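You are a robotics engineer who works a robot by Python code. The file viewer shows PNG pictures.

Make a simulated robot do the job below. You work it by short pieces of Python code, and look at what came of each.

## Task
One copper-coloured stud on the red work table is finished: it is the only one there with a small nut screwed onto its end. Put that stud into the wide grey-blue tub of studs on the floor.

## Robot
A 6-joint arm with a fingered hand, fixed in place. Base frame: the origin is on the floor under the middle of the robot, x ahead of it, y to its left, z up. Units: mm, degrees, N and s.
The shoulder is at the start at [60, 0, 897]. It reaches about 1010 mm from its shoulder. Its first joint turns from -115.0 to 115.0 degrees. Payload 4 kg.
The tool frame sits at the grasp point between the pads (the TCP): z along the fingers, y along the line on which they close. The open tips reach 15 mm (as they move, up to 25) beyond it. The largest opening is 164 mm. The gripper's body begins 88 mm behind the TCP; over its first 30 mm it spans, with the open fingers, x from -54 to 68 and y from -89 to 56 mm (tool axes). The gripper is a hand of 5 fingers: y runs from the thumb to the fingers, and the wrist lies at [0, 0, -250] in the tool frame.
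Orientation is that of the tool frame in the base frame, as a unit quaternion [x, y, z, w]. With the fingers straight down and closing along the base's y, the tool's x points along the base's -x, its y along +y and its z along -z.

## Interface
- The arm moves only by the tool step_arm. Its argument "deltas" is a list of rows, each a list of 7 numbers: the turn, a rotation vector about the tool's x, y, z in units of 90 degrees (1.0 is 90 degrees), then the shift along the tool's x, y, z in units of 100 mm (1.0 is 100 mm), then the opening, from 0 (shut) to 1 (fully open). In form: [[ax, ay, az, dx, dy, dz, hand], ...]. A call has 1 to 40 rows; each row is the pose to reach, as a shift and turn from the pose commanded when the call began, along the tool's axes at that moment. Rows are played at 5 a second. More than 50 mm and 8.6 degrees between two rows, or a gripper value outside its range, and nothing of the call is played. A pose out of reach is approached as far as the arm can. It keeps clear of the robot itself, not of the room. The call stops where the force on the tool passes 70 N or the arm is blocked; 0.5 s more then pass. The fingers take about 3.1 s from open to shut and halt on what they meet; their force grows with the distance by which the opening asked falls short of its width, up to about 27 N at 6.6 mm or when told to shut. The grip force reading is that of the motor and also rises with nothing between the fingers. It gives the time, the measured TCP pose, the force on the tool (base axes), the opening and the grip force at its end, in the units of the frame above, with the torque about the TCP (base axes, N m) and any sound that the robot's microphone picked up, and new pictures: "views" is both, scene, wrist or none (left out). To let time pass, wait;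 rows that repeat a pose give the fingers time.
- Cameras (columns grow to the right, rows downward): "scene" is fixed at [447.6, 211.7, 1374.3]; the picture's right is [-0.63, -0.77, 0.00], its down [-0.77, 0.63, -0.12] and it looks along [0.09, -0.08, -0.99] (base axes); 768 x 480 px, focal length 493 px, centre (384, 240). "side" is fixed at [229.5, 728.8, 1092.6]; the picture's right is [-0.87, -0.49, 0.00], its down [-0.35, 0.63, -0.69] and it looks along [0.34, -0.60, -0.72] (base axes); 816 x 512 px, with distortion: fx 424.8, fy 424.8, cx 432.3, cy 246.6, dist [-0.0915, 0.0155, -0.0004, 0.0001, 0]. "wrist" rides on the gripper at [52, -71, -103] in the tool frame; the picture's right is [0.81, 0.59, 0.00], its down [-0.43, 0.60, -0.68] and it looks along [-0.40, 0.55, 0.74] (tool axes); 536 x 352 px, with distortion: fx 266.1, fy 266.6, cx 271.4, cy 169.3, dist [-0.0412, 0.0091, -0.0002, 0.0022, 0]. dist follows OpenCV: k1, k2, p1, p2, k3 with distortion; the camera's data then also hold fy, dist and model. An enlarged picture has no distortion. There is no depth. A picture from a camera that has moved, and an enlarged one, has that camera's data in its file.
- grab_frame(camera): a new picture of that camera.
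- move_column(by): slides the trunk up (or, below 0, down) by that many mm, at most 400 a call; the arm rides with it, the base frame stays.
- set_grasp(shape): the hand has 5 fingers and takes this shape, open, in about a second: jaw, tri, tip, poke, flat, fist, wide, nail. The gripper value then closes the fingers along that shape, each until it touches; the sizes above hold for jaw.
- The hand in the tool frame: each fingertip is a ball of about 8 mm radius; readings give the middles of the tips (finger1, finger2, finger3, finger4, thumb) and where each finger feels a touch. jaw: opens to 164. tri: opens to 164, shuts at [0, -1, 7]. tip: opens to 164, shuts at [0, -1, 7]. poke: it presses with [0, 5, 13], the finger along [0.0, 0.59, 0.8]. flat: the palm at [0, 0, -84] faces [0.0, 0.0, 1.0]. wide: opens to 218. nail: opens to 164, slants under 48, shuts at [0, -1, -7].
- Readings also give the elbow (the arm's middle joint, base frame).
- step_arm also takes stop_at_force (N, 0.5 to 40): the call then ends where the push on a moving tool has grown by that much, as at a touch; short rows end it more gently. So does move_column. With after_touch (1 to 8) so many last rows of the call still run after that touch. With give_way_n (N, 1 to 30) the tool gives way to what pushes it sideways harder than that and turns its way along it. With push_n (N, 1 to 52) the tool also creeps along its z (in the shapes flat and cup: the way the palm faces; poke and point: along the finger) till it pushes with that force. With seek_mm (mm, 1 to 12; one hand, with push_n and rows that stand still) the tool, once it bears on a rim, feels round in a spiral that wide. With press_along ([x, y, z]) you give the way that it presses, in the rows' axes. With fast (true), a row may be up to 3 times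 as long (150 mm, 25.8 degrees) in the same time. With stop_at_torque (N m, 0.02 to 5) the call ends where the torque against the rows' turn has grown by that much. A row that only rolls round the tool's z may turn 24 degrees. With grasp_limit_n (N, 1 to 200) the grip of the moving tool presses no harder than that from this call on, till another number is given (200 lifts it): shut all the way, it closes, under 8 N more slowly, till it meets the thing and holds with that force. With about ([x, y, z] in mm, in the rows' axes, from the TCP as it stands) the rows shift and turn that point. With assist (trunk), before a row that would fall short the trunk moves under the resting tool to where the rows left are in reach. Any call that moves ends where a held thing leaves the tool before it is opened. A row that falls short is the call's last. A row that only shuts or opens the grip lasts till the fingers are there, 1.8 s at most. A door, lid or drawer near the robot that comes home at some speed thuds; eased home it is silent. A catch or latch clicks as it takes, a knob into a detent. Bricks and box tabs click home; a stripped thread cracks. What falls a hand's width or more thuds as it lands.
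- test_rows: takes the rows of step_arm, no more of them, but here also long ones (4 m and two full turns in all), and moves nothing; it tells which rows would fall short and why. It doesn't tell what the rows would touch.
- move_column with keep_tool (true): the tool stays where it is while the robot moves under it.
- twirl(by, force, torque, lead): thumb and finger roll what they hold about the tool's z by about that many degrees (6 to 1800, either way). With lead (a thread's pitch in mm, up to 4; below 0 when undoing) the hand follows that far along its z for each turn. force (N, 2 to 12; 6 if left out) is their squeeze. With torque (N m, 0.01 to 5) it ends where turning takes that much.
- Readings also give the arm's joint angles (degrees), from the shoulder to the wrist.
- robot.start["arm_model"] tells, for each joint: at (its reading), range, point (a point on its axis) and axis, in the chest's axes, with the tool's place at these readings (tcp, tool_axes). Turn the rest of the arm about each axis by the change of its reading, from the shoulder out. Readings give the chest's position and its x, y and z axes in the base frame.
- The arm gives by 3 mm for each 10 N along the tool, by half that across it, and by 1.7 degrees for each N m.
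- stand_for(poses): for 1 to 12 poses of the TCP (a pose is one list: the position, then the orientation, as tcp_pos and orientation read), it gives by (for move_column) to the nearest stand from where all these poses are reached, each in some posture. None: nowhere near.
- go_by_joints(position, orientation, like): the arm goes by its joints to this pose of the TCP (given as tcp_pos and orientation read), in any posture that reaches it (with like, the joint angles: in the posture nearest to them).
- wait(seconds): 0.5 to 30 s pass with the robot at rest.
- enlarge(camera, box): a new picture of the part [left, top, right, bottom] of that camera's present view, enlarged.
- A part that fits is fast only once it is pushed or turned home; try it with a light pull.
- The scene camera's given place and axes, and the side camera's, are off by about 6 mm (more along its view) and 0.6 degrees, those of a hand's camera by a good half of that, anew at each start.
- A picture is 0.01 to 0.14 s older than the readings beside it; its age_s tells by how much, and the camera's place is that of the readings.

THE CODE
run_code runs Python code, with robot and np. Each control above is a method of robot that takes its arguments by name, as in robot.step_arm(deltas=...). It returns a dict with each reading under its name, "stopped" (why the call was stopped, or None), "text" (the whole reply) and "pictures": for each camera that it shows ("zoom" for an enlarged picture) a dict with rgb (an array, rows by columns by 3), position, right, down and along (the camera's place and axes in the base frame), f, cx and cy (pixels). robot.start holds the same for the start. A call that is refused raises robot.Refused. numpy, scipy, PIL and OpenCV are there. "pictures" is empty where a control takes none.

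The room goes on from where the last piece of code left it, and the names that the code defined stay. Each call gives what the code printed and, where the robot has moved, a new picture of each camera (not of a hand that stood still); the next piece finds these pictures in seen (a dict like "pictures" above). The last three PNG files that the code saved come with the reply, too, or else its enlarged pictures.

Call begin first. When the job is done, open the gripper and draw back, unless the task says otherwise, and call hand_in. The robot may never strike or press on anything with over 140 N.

Request:
begin()

```text
The code runs in /workdir/runs/start0.
clock: 0.0
tcp_pos: [572.1, -176.0, 728.2]
orientation: [0.0, 1.0, 0.001, -0.001]
force: [0.2, 0.0, 0.0]
moment: [0.03, 0.02, -0.01]
finger_gap: 163.8
grasp_force: 0.0
shape: jaw
fingertips: [[85.0, -27.7, 6.8], [53.2, 73.1, 7.0], [-52.7, 73.6, 7.1], [-85.2, -27.1, 7.2], [0.2, -89.8, 7.2]]
joint angles: [19.0, 27.1, 0.0, 100.2, 0.0, 52.7, -109.0]
elbow: [248.2, -62.7, 1193.1]
trunk travel left (down, up): [-425.0, 565.0]
chest position: [1.0, -1.0, 896.8]
chest axes: [[1.0, -0.0002, -0.0015], [0.0002, 1.0, -0.0002], [0.0015, 0.0002, 1.0]]
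at 0 s; pictures: scene, wrist, side
```

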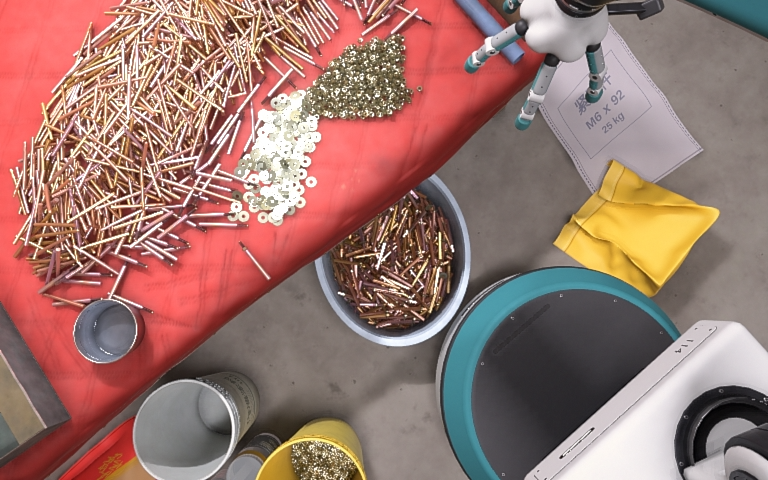

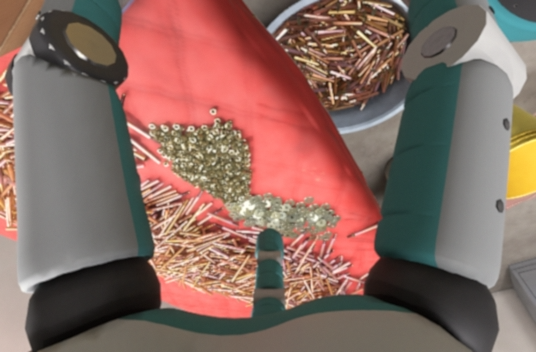

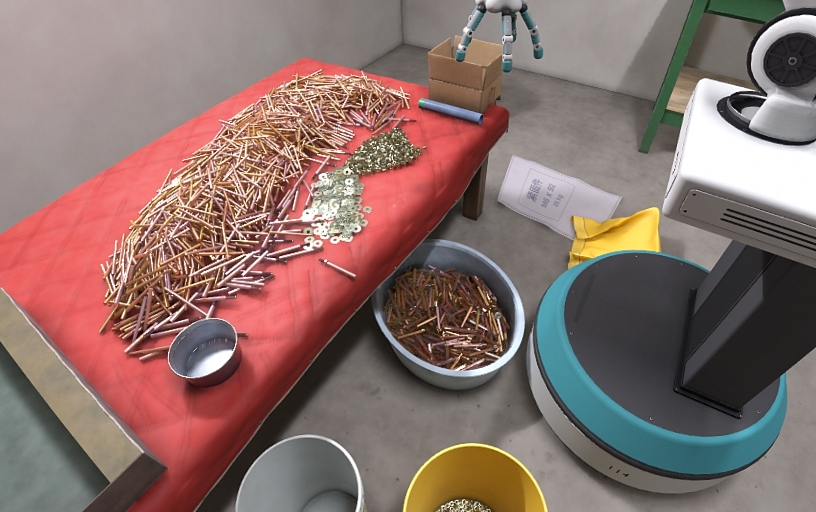

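```python
from PIL import Image
print(robot.start.keys())
print(robot.start['arm_model'])
def sv(p,name):
    Image.fromarray(p['rgb']).save(name)
z1=robot.enlarge(camera='scene',box=[215,220,305,295])['pictures']['zoom']
z2=robot.enlarge(camera='side',box=[295,235,385,300])['pictures']['zoom']
z3=robot.enlarge(camera='scene',box=[20,170,260,330])['pictures']['zoom']
for z in (z1,z2,z3): print({k:(v if k!='rgb' else v.shape) for k,v in z.items()})
sv(z1,'z1.png');sv(z2,'z2.png');sv(z3,'z3.png')
```

```text
dict_keys(['stopped', 'text', 'clock', 'tcp_pos', 'orientation', 'force', 'moment', 'finger_gap', 'grasp_force', 'shape', 'fingertips', 'joint angles', 'elbow', 'trunk travel left (down, up)', 'chest position', 'chest axes', 'pictures', 'arm_model'])
{'at': [18.97, 27.07, 0.0, 100.24, 0.0, 52.68, -108.97], 'range': [[-112.0, 112.0], [-18.0, 155.0], [0.0, 0.0], [2.0, 147.0], [-164.0, 164.0], [-81.0, 81.0], [-172.0, 172.0]], 'point': [[58.8, -0.2, -99.6], [58.7, -0.2, 0.4], [104.1, -15.9, 94.7], [242.8, -63.7, 297.1], [362.5, -104.8, 249.8], [569.6, -175.9, 83.5], [569.7, -175.9, 13.5]], 'axis': [[0.0015, 0.0002, -1.0], [0.3251, 0.9457, 0.0007], [0.0, 0.0, 0.0], [0.3251, 0.9457, 0.0007], [0.7531, -0.2585, -0.605], [0.3252, 0.9457, 0.0007], [0.0018, 0.0001, -1.0]], 'slides': [False, False, False, False, False, False, False], 'tcp': [570.0, -175.9, -166.5], 'tool_axes': [[-1.0, 0.0002, -0.0018], [0.0002, 1.0, 0.0001], [0.0018, 0.0001, -1.0]]}
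{'position': array([ 447.6,  211.7, 1374.3]), 'right': array([-0.6339, -0.7734,  0.    ]), 'down': array([-0.7679,  0.6294, -0.1196]), 'along': array([ 0.0925, -0.0758, -0.9928]), 'f': 3155.1, 'cx': 1177.6, 'cy': 128.0, 'age_s': 0.079, 'rgb': (480, 768, 3)}
{'position': array([ 229.5,  728.8, 1092.6]), 'right': array([-0.8725, -0.4887,  0.    ]), 'down': array([-0.3529,  0.6301, -0.6917]), 'along': array([ 0.338 , -0.6035, -0.7222]), 'f': 3299.5, 'cx': 1131.0, 'cy': 90.5, 'age_s': 0.071, 'rgb': (510, 816, 3)}
{'position': array([ 447.6,  211.7, 1374.3]), 'right': array([-0.6339, -0.7734,  0.    ]), 'down': array([-0.7679,  0.6294, -0.1196]), 'along': array([ 0.0925, -0.0758, -0.9928]), 'f': 1478.9, 'cx': 1116.0, 'cy': 210.0, 'age_s': 0.079, 'rgb': (480, 768, 3)}
at 0 s; pictures: z1.png, z2.png, z3.png
```

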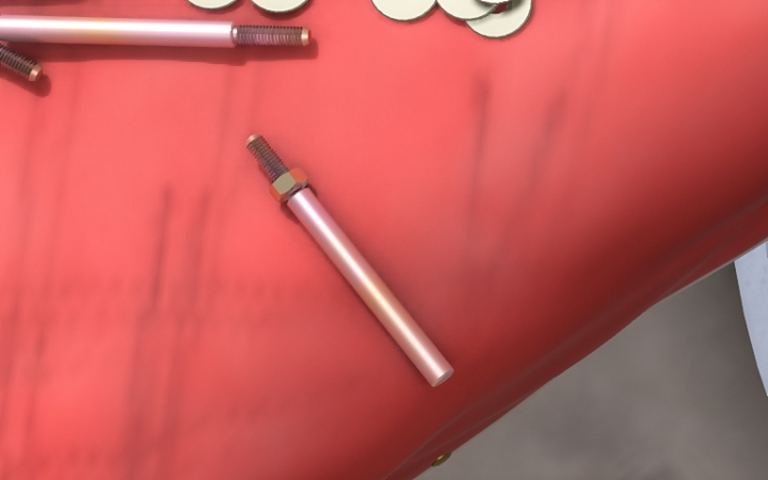

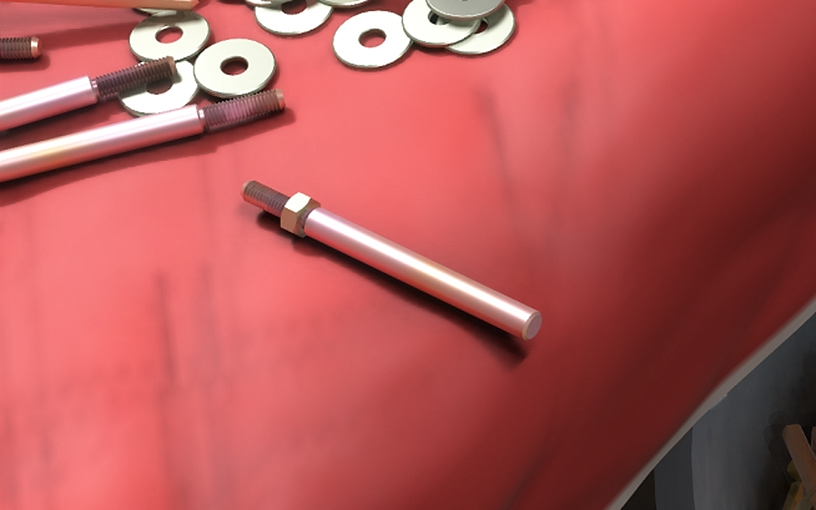

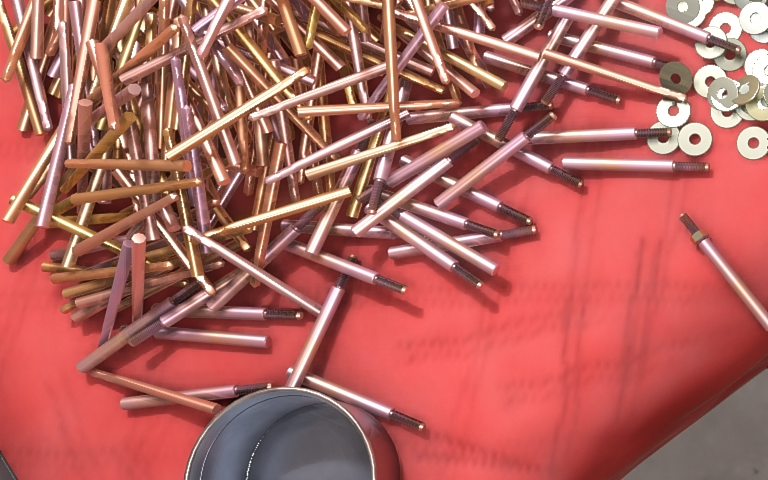

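```python
import cv2
def ray(p,u,v):
    if 'dist' in p and p['dist'] is not None:
        K=np.array([[p['f'],0,p['cx']],[0,p.get('fy',p['f']),p['cy']],[0,0,1.]])
        x,y=cv2.undistortPoints(np.array([[[u,v]]],float),K,np.array(p['dist'],float))[0,0]
    else:
        x=(u-p['cx'])/p['f'];y=(v-p['cy'])/p['f']
    d=np.array(p['along'])+x*np.array(p['right'])+y*np.array(p['down'])
    return np.array(p['position'],float),d/np.linalg.norm(d)
def tri(*rs):
    A=np.zeros((3,3));b=np.zeros(3)
    for o,d in rs:
        M=np.eye(3)-np.outer(d,d);A+=M;b+=M@o
    X=np.linalg.solve(A,b)
    return X,[round(float(np.linalg.norm(np.cross(X-o,d))),1) for o,d in rs]
def onz(r,z):
    o,d=r;return o+d*(z-o[2])/d[2]
def proj(p,X):
    d=np.array(X,float)-np.array(p['position'])
    c=np.array([d@p['right'],d@p['down'],d@p['along']])
    K=np.array([[p['f'],0,p['cx']],[0,p.get('fy',p['f']),p['cy']],[0,0,1.]])
    D=np.array(p.get('dist',[0]*5),float)
    return cv2.projectPoints(c[None],np.zeros(3),np.zeros(3),K,D)[0][0,0]
np.set_printoptions(precision=1,suppress=True)
for n,a,b in [('tip',(253,140),(247,189)),('nut',(289,185),(300,213)),('end',(441,377),(532,325)),('tip2',(307,36),(281,99)),('washer',(500,8),(486,27))]:
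    print(n,tri(ray(z1,*a),ray(z2,*b)))
S=robot.start['pictures']
print({k:v for k,v in S['side'].items() if k!='rgb'})
print({k:v for k,v in S['wrist'].items() if k!='rgb'})
z4=robot.enlarge(camera='scene',box=[290,160,490,360])['pictures']['zoom']
z5=robot.enlarge(camera='side',box=[340,220,560,400])['pictures']['zoom']
sv(z4,'z4.png');sv(z5,'z5.png')
```

```text
tip (array([697.3, 350.6, 473.5]), [0.0, 0.0])
nut (array([680.4, 350.5, 473.6]), [0.1, 0.1])
end (array([609.3, 350.6, 471.7]), [0.4, 0.4])
tip2 (array([711.9, 320.4, 471.3]), [0.2, 0.2])
washer (array([683. , 272.1, 469.8]), [0.7, 0.7])
{'position': array([ 229.5,  728.8, 1092.6]), 'right': array([-0.9, -0.5,  0. ]), 'down': array([-0.4,  0.6, -0.7]), 'along': array([ 0.3, -0.6, -0.7]), 'f': 424.8, 'cx': 432.3, 'cy': 246.6, 'fy': 424.8, 'dist': array([-0.1,  0. , -0. ,  0. ,  0. ]), 'model': 'radial', 'age_s': 0.071}
{'position': array([ 523.2, -246.4,  831.5]), 'right': array([-0.8,  0.6,  0. ]), 'down': array([0.4, 0.6, 0.7]), 'along': array([ 0.4,  0.5, -0.7]), 'f': 266.1, 'cx': 271.4, 'cy': 169.3, 'fy': 266.6, 'dist': array([-0.,  0., -0.,  0.,  0.]), 'model': 'radial', 'age_s': 0.093}
at 0 s; pictures: z4.png, z5.png
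```

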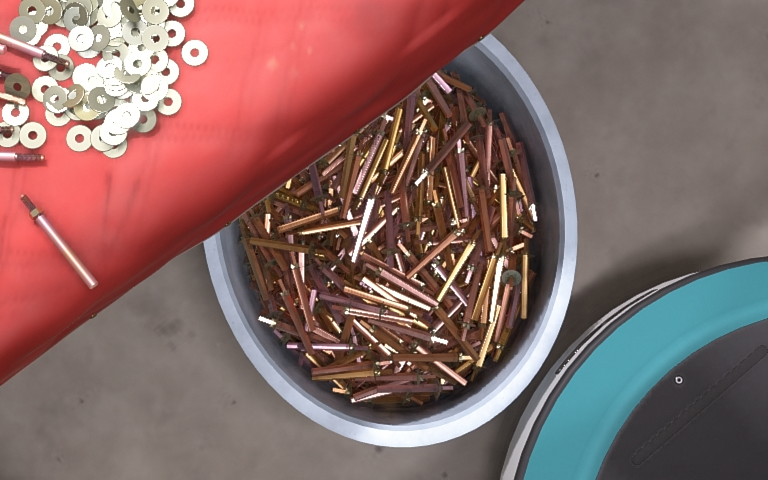

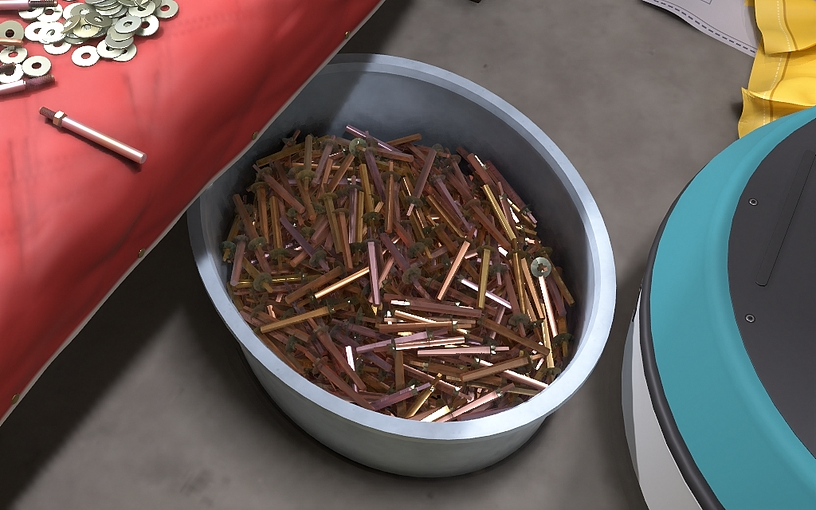

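```python
print(tri(ray(z4,511,278),ray(z5,541,266)))
print(tri(ray(z4,478,115),ray(z5,357,147)))
print('tack',tri(ray(z4,93,316),ray(z5,140,253)))
print('tack',tri(ray(z4,230,221),ray(z5,255,134)))
r4=[(205,243),(215,292),(245,355),(300,416),(350,440),(400,447),(460,436),(520,395),(560,330),(577,240),(565,150),(535,85),(492,35)]
r5=[(188,210),(192,255),(225,320),(280,380),(360,425),(450,438),(530,421),(590,365),(616,290),(602,220),(555,145),(480,85),(400,57),(340,55)]
for z in (150,175,200,225,250):
    for pic,pts in ((z4,r4),(z5,r5)):
        P=np.array([onz(ray(pic,*q),z)[:2] for q in pts],np.float32)
        e=cv2.fitEllipse(P); print(z,np.round(e[0]),np.round(e[1]),round(e[2]))
from scipy.spatial.transform import Rotation as Rot
print(robot.stand_for(poses=[[645,350,475,0,1,0,0],[645,350,600,0,1,0,0],[480,130,300,0,1,0,0]]))
```

```text
(array([398.3,  58.5, 123.5]), [0.5, 0.5])
(array([590.5,  -2.7, 132.7]), [42.7, 42.7])
tack (array([603.1, 377.7, 398.5]), [0.0, 0.0])
tack (array([593.4, 242. , 396.4]), [0.0, 0.0])
150 [530. 117.] [389. 479.] 58
150 [541.  97.] [393. 483.] 59
175 [528. 119.] [381. 469.] 58
175 [532. 114.] [382. 470.] 59
200 [527. 121.] [373. 459.] 58
200 [524. 130.] [372. 457.] 59
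225 [525. 123.] [365. 449.] 58
225 [516. 147.] [362. 444.] 59
250 [523. 125.] [357. 439.] 58
250 [508. 164.] [351. 432.] 59
{'stopped': None, 'text': 'by: -100.0', 'by': -100.0, 'pictures': {}}
at 0 s; pictures: scene, wrist, side
```

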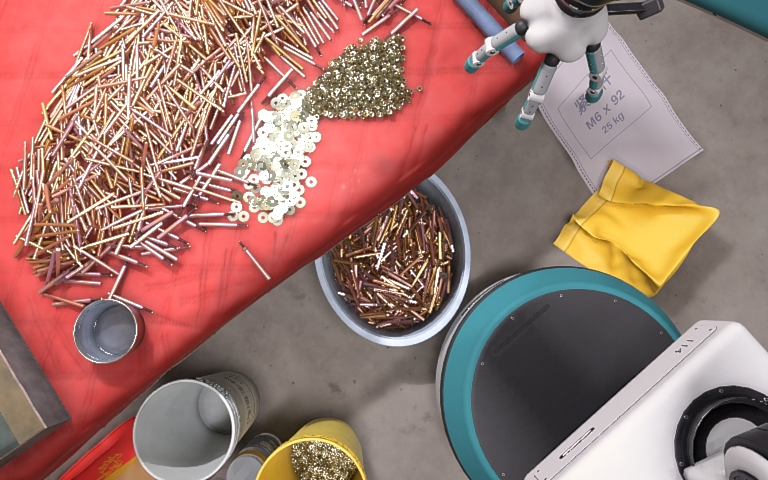

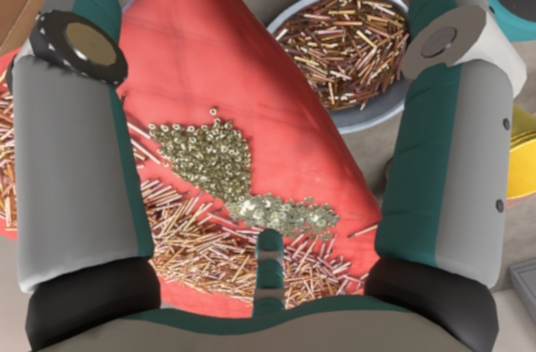

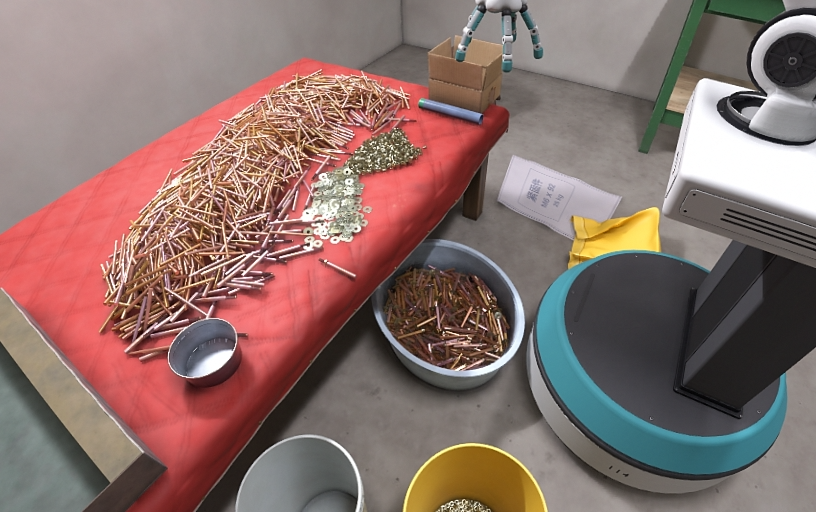

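```python
last=robot.start
def show(r):
    global last
    last=r
    print(r['text'])
def rows_to(pos,quat=None,grip=1.0,step=30,astep=6,frm=None):
    frm=frm or last
    p0=np.array(frm['tcp_pos'],float);R0=Rot.from_quat(frm['orientation'])
    d=R0.inv().apply(np.array(pos,float)-p0)
    rv=np.zeros(3) if quat is None else (R0.inv()*Rot.from_quat(quat)).as_rotvec(degrees=True)
    n=int(max(1,np.ceil(np.linalg.norm(d)/step),np.ceil(np.linalg.norm(rv)/astep)))
    return [[*(rv*k/n/90),*(d*k/n/100),grip] for k in range(1,n+1)]
def go(pos,quat=None,grip=1.0,step=30,hold=1,**kw):
    rows=rows_to(pos,quat,grip,step)
    rows+= [rows[-1]]*hold
    rows=[[float(x) for x in r] for r in rows]
    r=robot.step_arm(deltas=rows,**kw);show(r);return r
Q=[0,1,0,0]
show(robot.set_grasp(shape='nail'))
print(robot.test_rows(deltas=[[float(x) for x in r] for r in rows_to([650,350,640],Q)])['text'])
r=go([650,350,680],Q,1.0)
```

```text
clock: 0.9
tcp_pos: [572.1, -175.6, 728.3]
orientation: [0.0, 1.0, 0.001, -0.001]
force: [-0.3, 0.2, 0.3]
moment: [0.02, 0.03, -0.01]
finger_gap: 163.8
grasp_force: 0.0
shape: nail
fingertips: [[110.1, -35.9, -8.9], [53.2, 73.1, 7.0], [-52.7, 73.6, 7.1], [-109.5, -35.7, -9.9], [0.2, -89.8, 7.2]]
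joint angles: [18.9, 27.1, 0.0, 100.2, 0.0, 52.8, -108.9]
elbow: [248.2, -62.7, 1193.1]
trunk travel left (down, up): [-425.0, 565.0]
chest position: [1.0, -1.0, 896.8]
chest axes: [[1.0, 0.0, -0.0015], [0.0, 1.0, -0.0002], [0.0015, 0.0002, 1.0]]
every row is in reach
fingertips at the last pose, as now bent (base frame): [[539.0, 314.0, 649.0], [597.0, 423.0, 633.0], [703.0, 423.0, 633.0], [761.0, 314.0, 649.0], [650.0, 260.0, 633.0]]
clock: 5.9
tcp_pos: [646.8, 350.6, 680.1]
orientation: [0.0, 1.0, 0.0, -0.001]
force: [-0.2, 0.8, 0.0]
moment: [0.03, -0.03, 0.0]
finger_gap: 163.9
grasp_force: 0.1
shape: nail
fingertips: [[112.1, -36.0, -11.0], [53.2, 73.1, 7.0], [-52.7, 73.6, 7.1], [-113.0, -36.3, -10.8], [0.2, -89.8, 7.2]]
joint angles: [-30.8, 52.5, 0.0, 64.5, 0.1, 63.0, -59.2]
elbow: [324.8, 157.4, 1081.8]
joints allow a turn about the tool's z of: [230.0, -110.0]
trunk travel left (down, up): [-425.0, 565.0]
chest position: [0.6, 1.8, 897.1]
chest axes: [[1.0, 0.0, -0.0019], [0.0, 1.0, -0.0021], [0.0019, 0.0021, 1.0]]
at 6 s; pictures: scene, wrist, side
```

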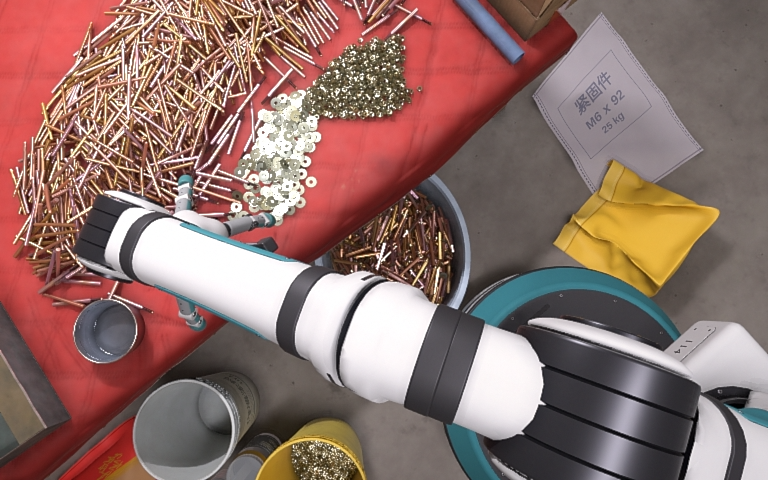

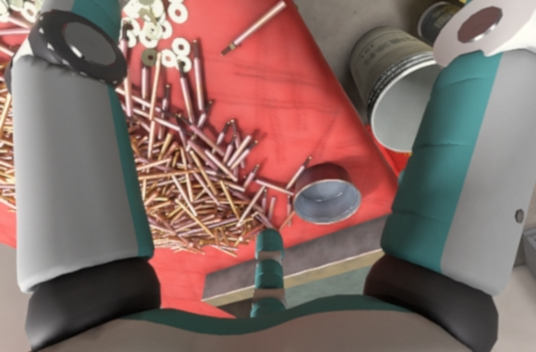

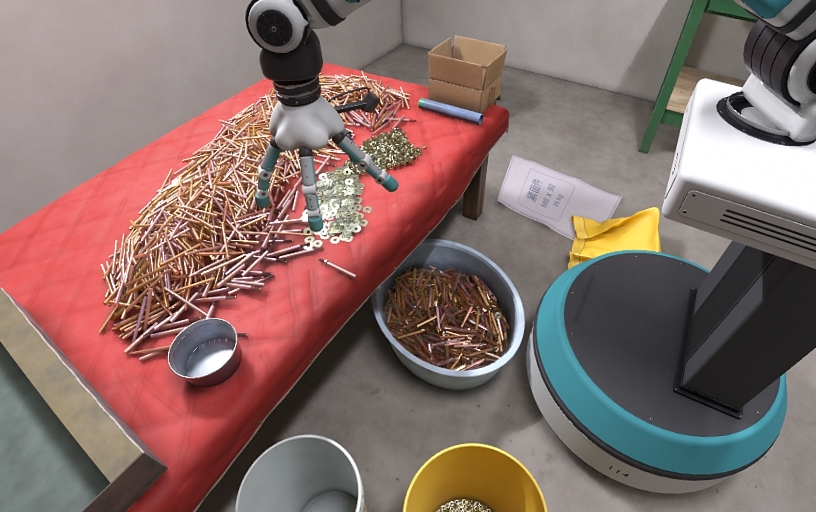

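```python
r=robot.step_arm(deltas=[[0,0,0,0,0,0,20/164]]*8,views='both');show(r)
w1=robot.enlarge(camera='wrist',box=[190,0,330,90])['pictures']['zoom']
sv(w1,'w1.png')
s1=robot.enlarge(camera='side',box=[220,80,440,300])['pictures']['zoom']
sv(s1,'s1.png')
```

```text
clock: 10.4
tcp_pos: [647.0, 350.5, 679.8]
orientation: [0.0, 1.0, 0.0, -0.001]
force: [0.5, -0.3, -0.2]
mean force: [0.1, -0.06, -0.01]
moment: [0.01, 0.03, -0.03]
finger_gap: 19.4
grasp_force: 0.0
shape: nail
fingertips: [[108.7, -36.4, -8.1], [10.7, 15.3, -7.3], [-10.6, 15.4, -6.9], [-108.8, -35.7, -8.4], [-0.7, -17.5, -6.2]]
joint angles: [-30.8, 52.5, 0.0, 64.5, 0.1, 63.0, -59.2]
elbow: [324.8, 157.4, 1081.8]
joints allow a turn about the tool's z of: [230.0, -110.0]
trunk travel left (down, up): [-425.0, 565.0]
chest position: [0.6, 1.9, 897.1]
chest axes: [[1.0, 0.0, -0.0019], [0.0, 1.0, -0.0022], [0.0019, 0.0022, 1.0]]
at 10 s; pictures: scene, wrist, side, w1.png, s1.png
```

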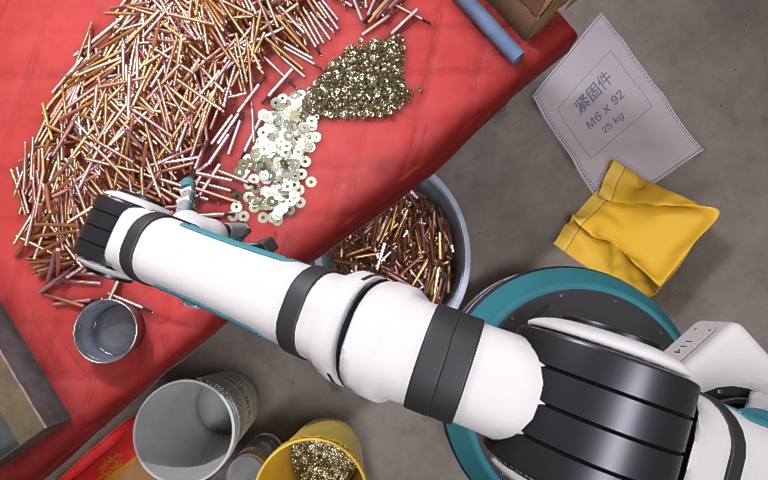

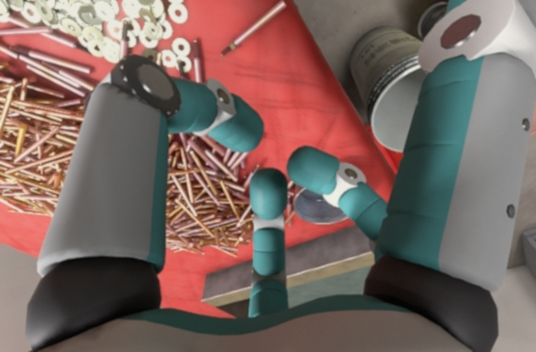

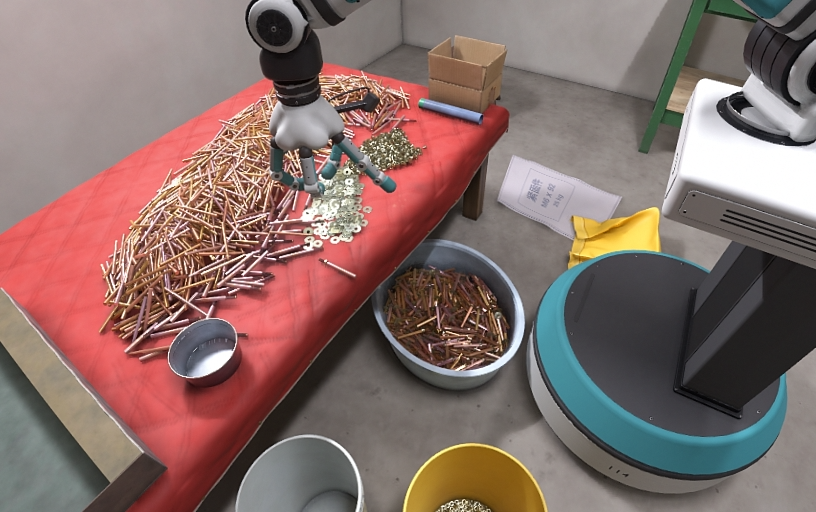

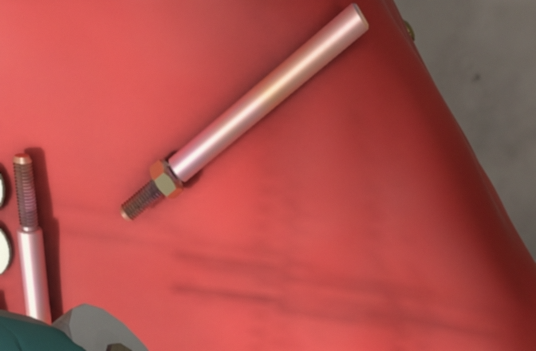

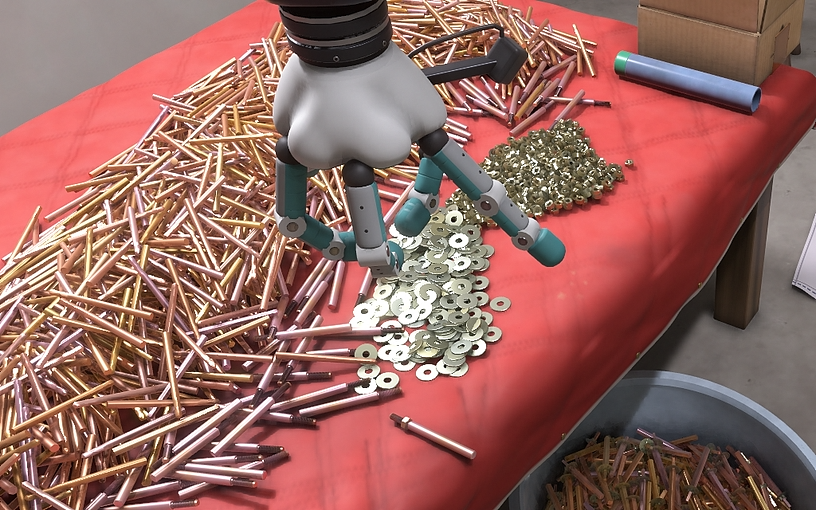

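```python
for n,a,b,c in [('tip',(253,140),(247,189),(127,214)),('nut',(289,185),(300,213),(166,178)),('end',(441,377),(532,325),(359,16)),('tip2',(307,36),(281,99),(22,157))]:
    print(n,tri(ray(z1,*a),ray(z2,*b),ray(w1,*c)), onz(ray(w1,*c),472))
def ortho(p,x0,x1,y0,y1,z,s=3):
    xs=np.arange(x1,x0,-1/s);ys=np.arange(y1,y0,-1/s)
    X,Y=np.meshgrid(xs,ys,indexing='ij')
    D=np.stack([X,Y,np.full_like(X,z)],-1)-p['position']
    a=D@p['along'];u=p['cx']+p['f']*(D@p['right'])/a;v=p['cy']+p['f']*(D@p['down'])/a
    im=cv2.remap(p['rgb'],u.astype(np.float32),v.astype(np.float32),cv2.INTER_LINEAR)
    f=lambda x,y:(int((y1-y)*s),int((x1-x)*s))
    for x in range(int(np.ceil(x0/50)*50),int(x1),50):
        cv2.line(im,f(x,y0),f(x,y1),(255,255,255),1);cv2.putText(im,str(x),f(x,y1),0,0.5,(0,255,255),1)
    for y in range(int(np.ceil(y0/50)*50),int(y1),50):
        cv2.line(im,f(x0,y),f(x1,y),(255,255,255),1);cv2.putText(im,str(y),f(x0+2,y),0,0.5,(0,255,255),1)
    return im,f
s2=robot.enlarge(camera='side',box=[230,190,390,310])['pictures']['zoom']
ims=[]
for p in (z3,s2):
    im,f=ortho(p,580,830,240,470,472,3)
    for gx in (650,):
        for sy in (-36,36):
            cv2.circle(im,f(gx+109,350.5+sy),27,(0,255,0),2)
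    ims.append(im)
Image.fromarray(np.hstack(ims)).save('o.png')
sv(s2,'s2.png')
```

```text
tip (array([704.3, 343.9, 463.1]), [9.3, 0.8, 9.5]) [704.7 333.5 472. ]
nut (array([687.6, 343.5, 462.5]), [9.8, 0.8, 9.9]) [688.3 332.7 472. ]
end (array([616.3, 343.4, 458.6]), [10.3, 0.8, 9.7]) [619.3 332.2 472. ]
tip2 (array([718.2, 313.5, 463.1]), [8.8, 1.2, 9.8]) [718.3 303.7 472. ]
at 10 s; pictures: o.png, s2.png
```

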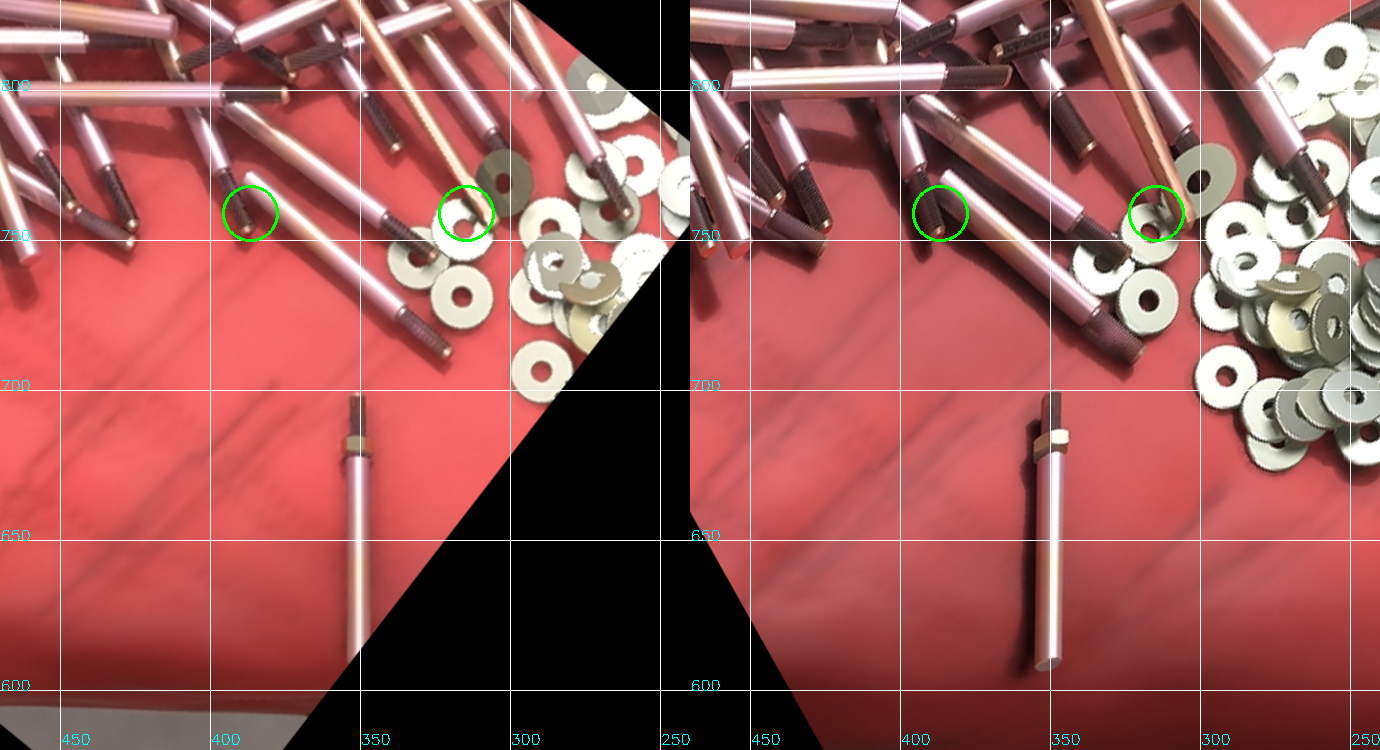

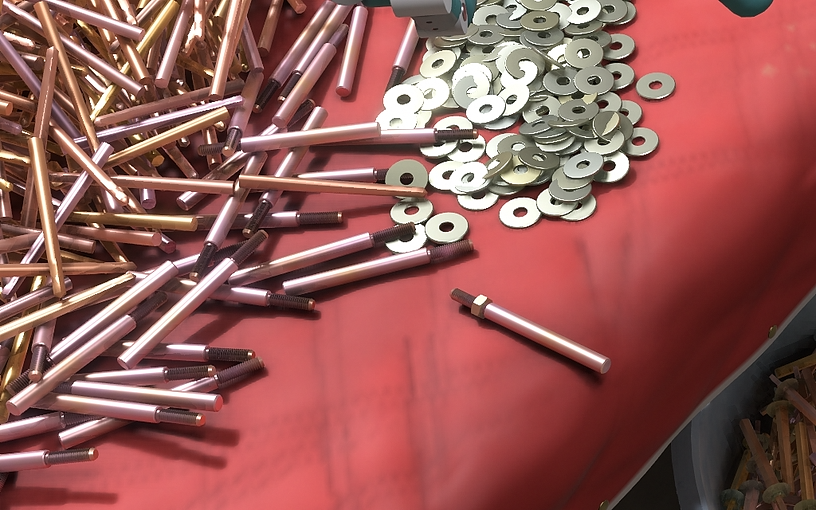

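```python
G=20/164
def wz(X,half=70,name='w.png'):
    p=robot.grab_frame(camera='wrist')['pictures']['wrist']
    u,v=proj(p,X)
    hw=half;hh=half*352/536
    u=np.clip(u,hw,536-hw);v=np.clip(v,hh,352-hh)
    z=robot.enlarge(camera='wrist',box=[int(u-hw),int(v-hh),int(u+hw),int(v+hh)])['pictures']['zoom']
    sv(z,name);return z
r=go([650,315,590],Q,G)
w2=wz([660,336,465],90,'w2.png')
R0=Rot.from_quat(Q)
r=go([655,335,620],(R0*Rot.from_rotvec([0,0,87],degrees=True)).as_quat(),G)
Qf=(R0*Rot.from_rotvec([0,0,174],degrees=True)).as_quat()
r=go([660,360,590],Qf,G)
w3=wz([660,336,465],90,'w3.png')
```

```text
clock: 11.7
tcp_pos: [651.0, 312.1, 589.9]
orientation: [0.0, 1.0, 0.001, -0.001]
force: [0.9, 0.6, -0.1]
moment: [0.01, -0.01, 0.01]
finger_gap: 19.4
grasp_force: 0.0
shape: nail
fingertips: [[108.7, -36.4, -8.1], [10.7, 15.3, -7.3], [-10.6, 15.4, -6.9], [-108.8, -35.7, -8.4], [-0.7, -17.5, -6.2]]
joint angles: [-27.8, 57.9, 0.0, 68.7, 0.1, 53.4, -62.3]
elbow: [342.9, 149.3, 1053.0]
joints allow a turn about the tool's z of: [230.0, -110.0]
trunk travel left (down, up): [-425.0, 565.0]
chest position: [0.6, 1.7, 897.1]
chest axes: [[1.0, 0.0, -0.0019], [0.0, 1.0, -0.002], [0.0019, 0.002, 1.0]]
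clock: 15.3
tcp_pos: [656.4, 337.3, 621.7]
orientation: [0.688, 0.725, -0.002, 0.003]
force: [0.2, -0.5, 0.0]
moment: [0.0, -0.03, -0.02]
finger_gap: 19.4
grasp_force: 0.0
shape: nail
fingertips: [[108.7, -36.4, -8.1], [10.7, 15.3, -7.3], [-10.6, 15.4, -6.9], [-108.8, -35.7, -8.4], [-0.7, -17.5, -6.2]]
joint angles: [-29.5, 57.7, 0.0, 64.0, -0.5, 58.2, 26.8]
elbow: [336.8, 157.3, 1051.6]
joints allow a turn about the tool's z of: [140.0, -200.0]
trunk travel left (down, up): [-425.0, 565.0]
chest position: [0.7, 1.9, 897.1]
chest axes: [[1.0, 0.0, -0.002], [0.0, 1.0, -0.0022], [0.002, 0.0022, 1.0]]
clock: 18.8
tcp_pos: [660.2, 359.2, 587.5]
orientation: [0.999, 0.052, 0.003, -0.001]
force: [-0.3, -0.4, -0.9]
moment: [0.0, 0.0, 0.05]
finger_gap: 19.4
grasp_force: 0.1
shape: nail
fingertips: [[108.7, -36.4, -8.1], [10.7, 15.3, -7.3], [-10.6, 15.4, -6.9], [-108.8, -35.7, -8.4], [-0.7, -17.5, -6.2]]
joint angles: [-30.8, 63.2, 0.0, 58.7, 0.1, 57.6, 114.9]
elbow: [344.1, 171.5, 1021.8]
joints allow a turn about the tool's z of: [50.0, -280.0]
trunk travel left (down, up): [-425.0, 565.0]
chest position: [0.7, 1.9, 897.1]
chest axes: [[1.0, 0.0, -0.002], [0.0, 1.0, -0.0022], [0.002, 0.0022, 1.0]]
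at 19 s; pictures: scene, wrist, side, w2.png, w3.png
```

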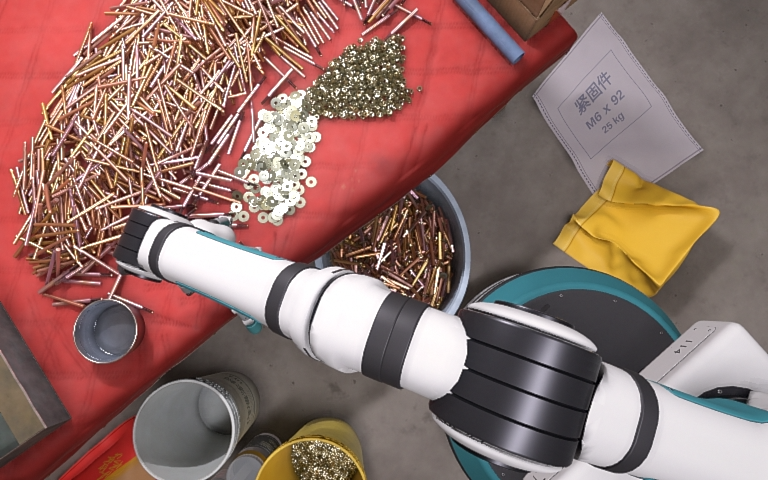

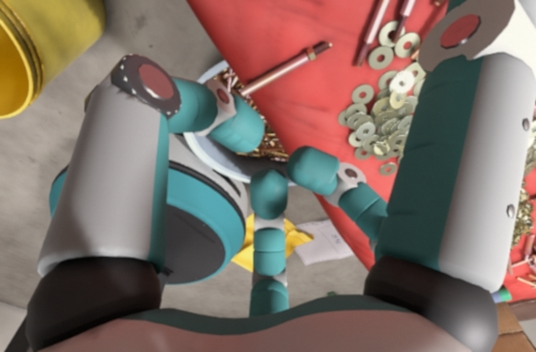

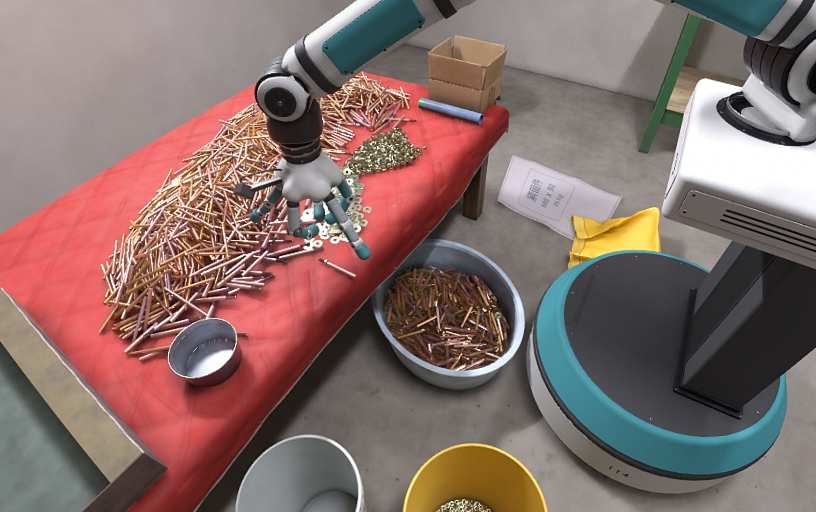

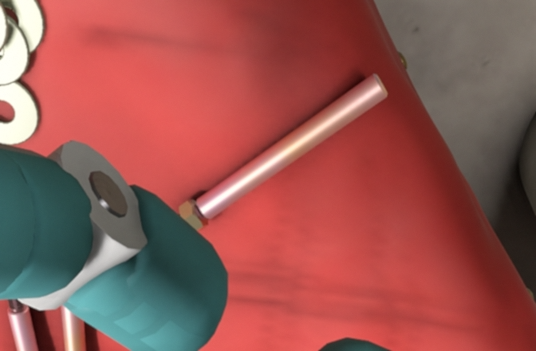

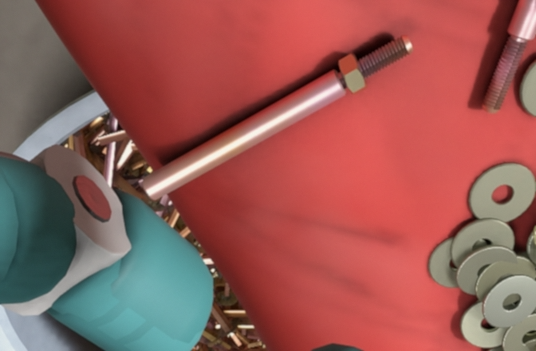

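```python
print('nut',tri(ray(w1,166,178),ray(w2,193,214),ray(w3,351,73)))
print('end',tri(ray(w1,359,16),ray(w2,381,85),ray(w3,147,189)))
print('tip',tri(ray(w1,127,214),ray(w3,409,44)))
print('tip2',tri(ray(w1,22,157),ray(w3,491,108)))
print('nut',tri(ray(w2,193,214),ray(w3,351,73)))
print('end',tri(ray(w2,381,85),ray(w3,147,189)))
```

```text
nut (array([696.2, 340.7, 439.1]), [3.0, 1.0, 3.2])
end (array([619.3, 340.5, 439.8]), [3.7, 0.6, 3.6])
tip (array([714.5, 340.3, 438.3]), [2.1, 2.1])
tip2 (array([730.5, 307.3, 436. ]), [2.0, 2.0])
nut (array([695.3, 342. , 439.5]), [1.8, 1.8])
end (array([618. , 342. , 439.7]), [1.8, 1.8])
at 19 s; pictures: none, as the robot has not moved
```

```python
Rf=Rot.from_quat(Qf)
print(Rf.as_matrix().round(2).tolist())
Rg=Rf*Rot.from_rotvec([0,3,0],degrees=True)
print('idle finger offsets',Rg.apply([108.7,-36.4,-8.1]),Rg.apply([-108.7,-36.4,-8.1]))
Qg=Rg.as_quat()
r=go([648,342,525],Qg,G,hold=2)
w4=wz([660,341,450],110,'w4.png')
s3=robot.enlarge(camera='side',box=[250,190,400,300])['pictures']['zoom'];sv(s3,'s3.png')
r4_=last
```

```text
[[0.99, 0.1, 0.0], [0.1, -0.99, 0.0], [0.0, 0.0, -1.0]]
idle finger offsets [103.7  47.5  13.8] [-112.2   24.8    2.4]
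clock: 20.0
tcp_pos: [648.6, 340.4, 525.2]
orientation: [0.998, 0.052, 0.026, -0.001]
force: [0.4, 0.2, -0.3]
mean force: [-0.01, -0.34, 0.03]
moment: [0.0, -0.05, 0.0]
finger_gap: 19.4
grasp_force: 0.0
shape: nail
fingertips: [[108.7, -36.4, -8.1], [10.7, 15.3, -7.3], [-10.6, 15.4, -6.9], [-108.8, -35.7, -8.4], [-0.7, -17.5, -6.2]]
joint angles: [-30.5, 64.7, 0.0, 66.2, -1.7, 46.3, 115.7]
elbow: [349.2, 167.3, 1010.3]
joints allow a turn about the tool's z of: [50.0, -280.0]
trunk travel left (down, up): [-425.0, 565.0]
chest position: [0.6, 1.9, 897.1]
chest axes: [[1.0, 0.0, -0.0019], [0.0, 1.0, -0.0022], [0.0019, 0.0022, 1.0]]
at 20 s; pictures: scene, wrist, side, w4.png, s3.png
```

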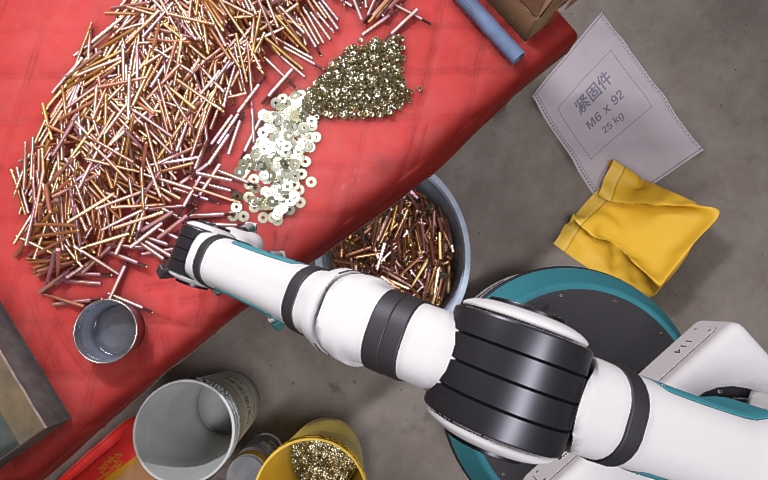

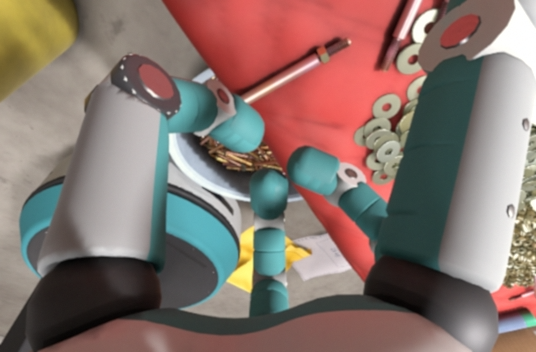

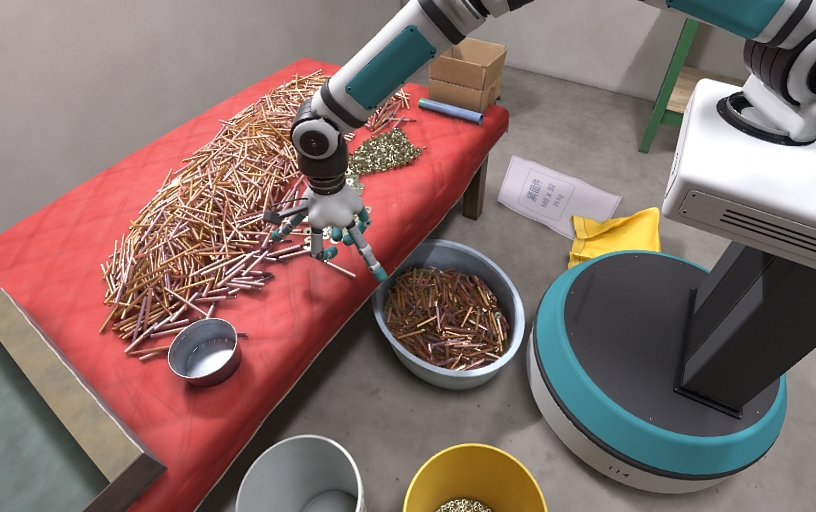

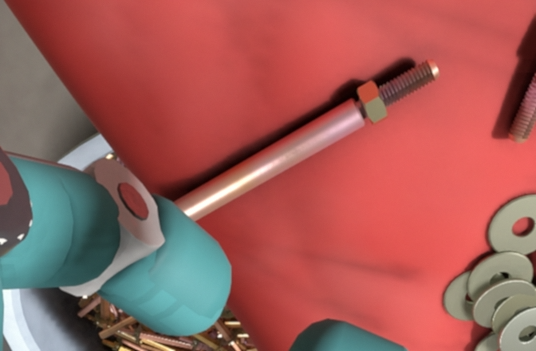

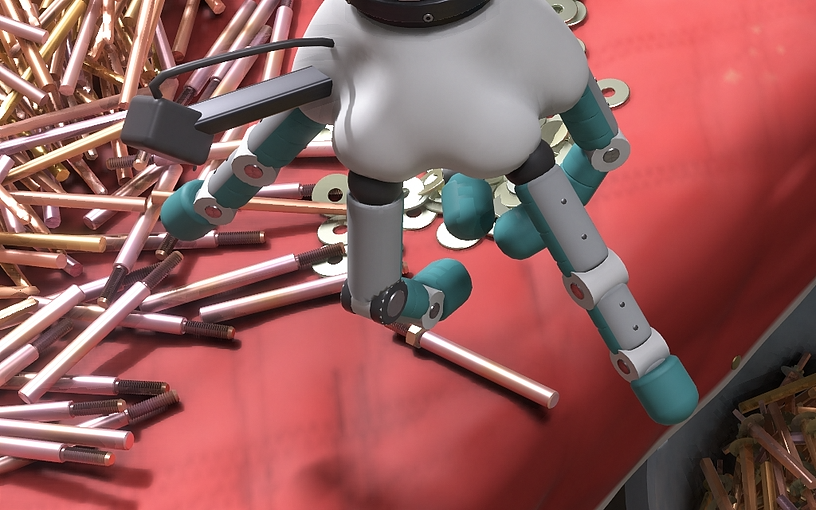

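```python
from scipy.optimize import least_squares
wf=seen['wrist']
Rt=Rot.from_quat(r4_['orientation']);pt=np.array(r4_['tcp_pos'])
F=[pt+Rt.apply(f) for f in r4_['fingertips']]
for i,f in enumerate(F): print(i,f,proj(s3,f),proj(wf,f),proj(w4,f))
wt=robot.enlarge(camera='wrist',box=[190,95,360,225])['pictures']['zoom'];sv(wt,'wt.png')
for i,f in enumerate(F): print(i,proj(wt,f))
obs=[('tip','sc',z1,(253,140)),('nut','sc',z1,(289,185)),('end','sc',z1,(441,377)),('tip2','sc',z1,(307,36)),
('tip','si',z2,(247,189)),('nut','si',z2,(300,213)),('end','si',z2,(532,325)),('tip2','si',z2,(281,99)),
('tip','w',w1,(127,214)),('nut','w',w1,(166,178)),('end','w',w1,(359,16)),('tip2','w',w1,(22,157)),
('nut','w',w2,(193,214)),('end','w',w2,(381,85)),
('nut','w',w3,(351,73)),('end','w',w3,(147,189)),('tip','w',w3,(409,44)),('tip2','w',w3,(491,108)),
('nut','w',w4,(372,102)),('tip','w',w4,(434,71)),('tip2','w',w4,(517,138))]
fobs=[(F[0],'si',s3,(184,216)),(F[3],'si',s3,(672,398)),(F[4],'si',s3,(449,282)),(F[1],'si',s3,(468,216)),(F[2],'si',s3,(517,235))]
names=['tip','nut','end','tip2']
def adj(p,e):
    M=np.stack([p['right'],p['down'],p['along']],1)
    q=dict(p);q['position']=np.array(p['position'])+M@e[:3]
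    M2=M@Rot.from_rotvec(e[3:],degrees=True).as_matrix()
    q['right'],q['down'],q['along']=M2.T
    return q
def mres(p,e,X,uv):
    o,d=ray(adj(p,e),*uv);return np.cross(X-o,d)
def fit(obs,fobs,names,x0):
    def res(x):
        E={'sc':x[0:6],'si':x[6:12],'w':x[12:18]};P=dict(zip(names,x[18:].reshape(-1,3)))
        out=[]
        for n,c,p,uv in obs: out+=list(mres(p,E[c],P[n],uv)/0.6)
        for X,c,p,uv in fobs: out+=list(mres(p,E[c],X,uv)/1.2)
        for c,s in (('sc',1),('si',1),('w',0.55)):
            out+=list(E[c]/(s*np.array([4,4,7,.4,.4,.4])))
        return np.array(out)
    s=least_squares(res,np.r_[np.zeros(18),np.ravel(x0)])
    C=np.linalg.inv(s.jac.T@s.jac)
    print('cost',s.cost);print(np.round(s.x[:18].reshape(3,6),2).tolist())
    for i,n in enumerate(names): print(n,s.x[18+3*i:21+3*i],np.sqrt(np.diag(C))[18+3*i:21+3*i])
    return s.x
x=fit(obs,fobs,names,[[705,341,450],[688,341,450],[615,341,450],[720,310,450]])
```

```text
0 [752.4 387.8 538.9] [188.8 221.8] [525.8 -89.4] [ 874.8 -263.7]
1 [660.4 326.3 533.1] [467.  216.7] [305.8 179.3] [329.9 398.8]
2 [639.3 324.  531.6] [512.3 233.7] [271.9 195.3] [249.4 436.9]
3 [536.4 364.6 527.9] [666.8 401.7] [ 86.9 215.3] [-200.5  486.8]
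4 [645.8 357.7 531.3] [447.7 281. ] [247.3 146.9] [190.9 322.1]
0 [ 967.7 -522.4]
1 [351.  227.3]
2 [259.9 270.4]
3 [-249.1  326.9]
4 [193.7 140.5]
cost 19.92573709014438
[[1.46, -3.61, -1.61, 0.62, 0.18, 0.08], [-0.01, -0.21, 6.04, -0.11, -0.19, 0.08], [1.0, 4.26, 3.89, 0.01, 0.16, 0.37]]
tip [710.9 341.7 456.6] [0.5 0.4 1.4]
nut [693.7 341.6 454.9] [0.4 0.3 1.2]
end [620.8 341.7 454.1] [0.3 0.3 1.2]
tip2 [725.9 310.8 454.1] [0.6 0.5 1.4]
at 20 s; pictures: wt.png
```

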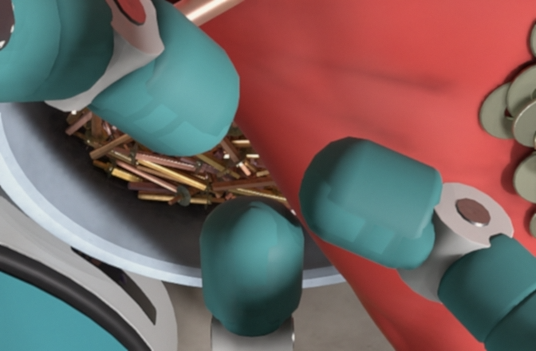

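```python
r=go([650,341,485],Qg,G,step=10,hold=1,stop_at_force=4)
if not r['stopped']:
    r=go([650,341,466],Qg,G,step=4,hold=2,stop_at_force=3)
w5=wz([660,341,454],130,'w5.png')
s4=robot.enlarge(camera='side',box=[255,205,395,305])['pictures']['zoom'];sv(s4,'s4.png')
```

```text
clock: 22.0
tcp_pos: [647.8, 341.4, 486.5]
orientation: [0.998, 0.052, 0.026, -0.001]
force: [-0.4, -0.1, 0.1]
moment: [0.0, 0.0, -0.01]
finger_gap: 19.4
grasp_force: 0.2
shape: nail
fingertips: [[108.7, -36.4, -8.1], [10.7, 15.3, -7.3], [-10.6, 15.4, -6.9], [-108.8, -35.7, -8.4], [-0.7, -17.5, -6.2]]
joint angles: [-30.6, 69.6, 0.0, 63.2, -1.7, 44.5, 115.9]
elbow: [355.6, 172.5, 985.2]
joints allow a turn about the tool's z of: [50.0, -280.0]
trunk travel left (down, up): [-425.0, 565.0]
chest position: [0.8, 1.9, 897.1]
chest axes: [[1.0, 0.0, -0.0021], [0.0, 1.0, -0.0023], [0.0021, 0.0023, 1.0]]
clock: 23.7
tcp_pos: [651.7, 342.8, 465.3]
orientation: [0.998, 0.052, 0.026, -0.001]
force: [-0.9, -0.3, 0.1]
mean force: [-0.32, 0.07, 0.22]
moment: [0.02, 0.02, -0.02]
finger_gap: 19.4
grasp_force: 0.0
shape: nail
fingertips: [[108.7, -36.4, -8.1], [10.7, 15.3, -7.3], [-10.6, 15.4, -6.9], [-108.8, -35.7, -8.4], [-0.7, -17.5, -6.2]]
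joint angles: [-30.5, 72.4, 0.0, 60.7, -1.7, 44.1, 115.8]
elbow: [361.9, 178.6, 970.4]
joints allow a turn about the tool's z of: [50.0, -280.0]
trunk travel left (down, up): [-425.0, 565.0]
chest position: [0.7, 1.9, 897.1]
chest axes: [[1.0, 0.0, -0.002], [0.0, 1.0, -0.0022], [0.002, 0.0022, 1.0]]
at 24 s; pictures: scene, wrist, side, w5.png, s4.png
```

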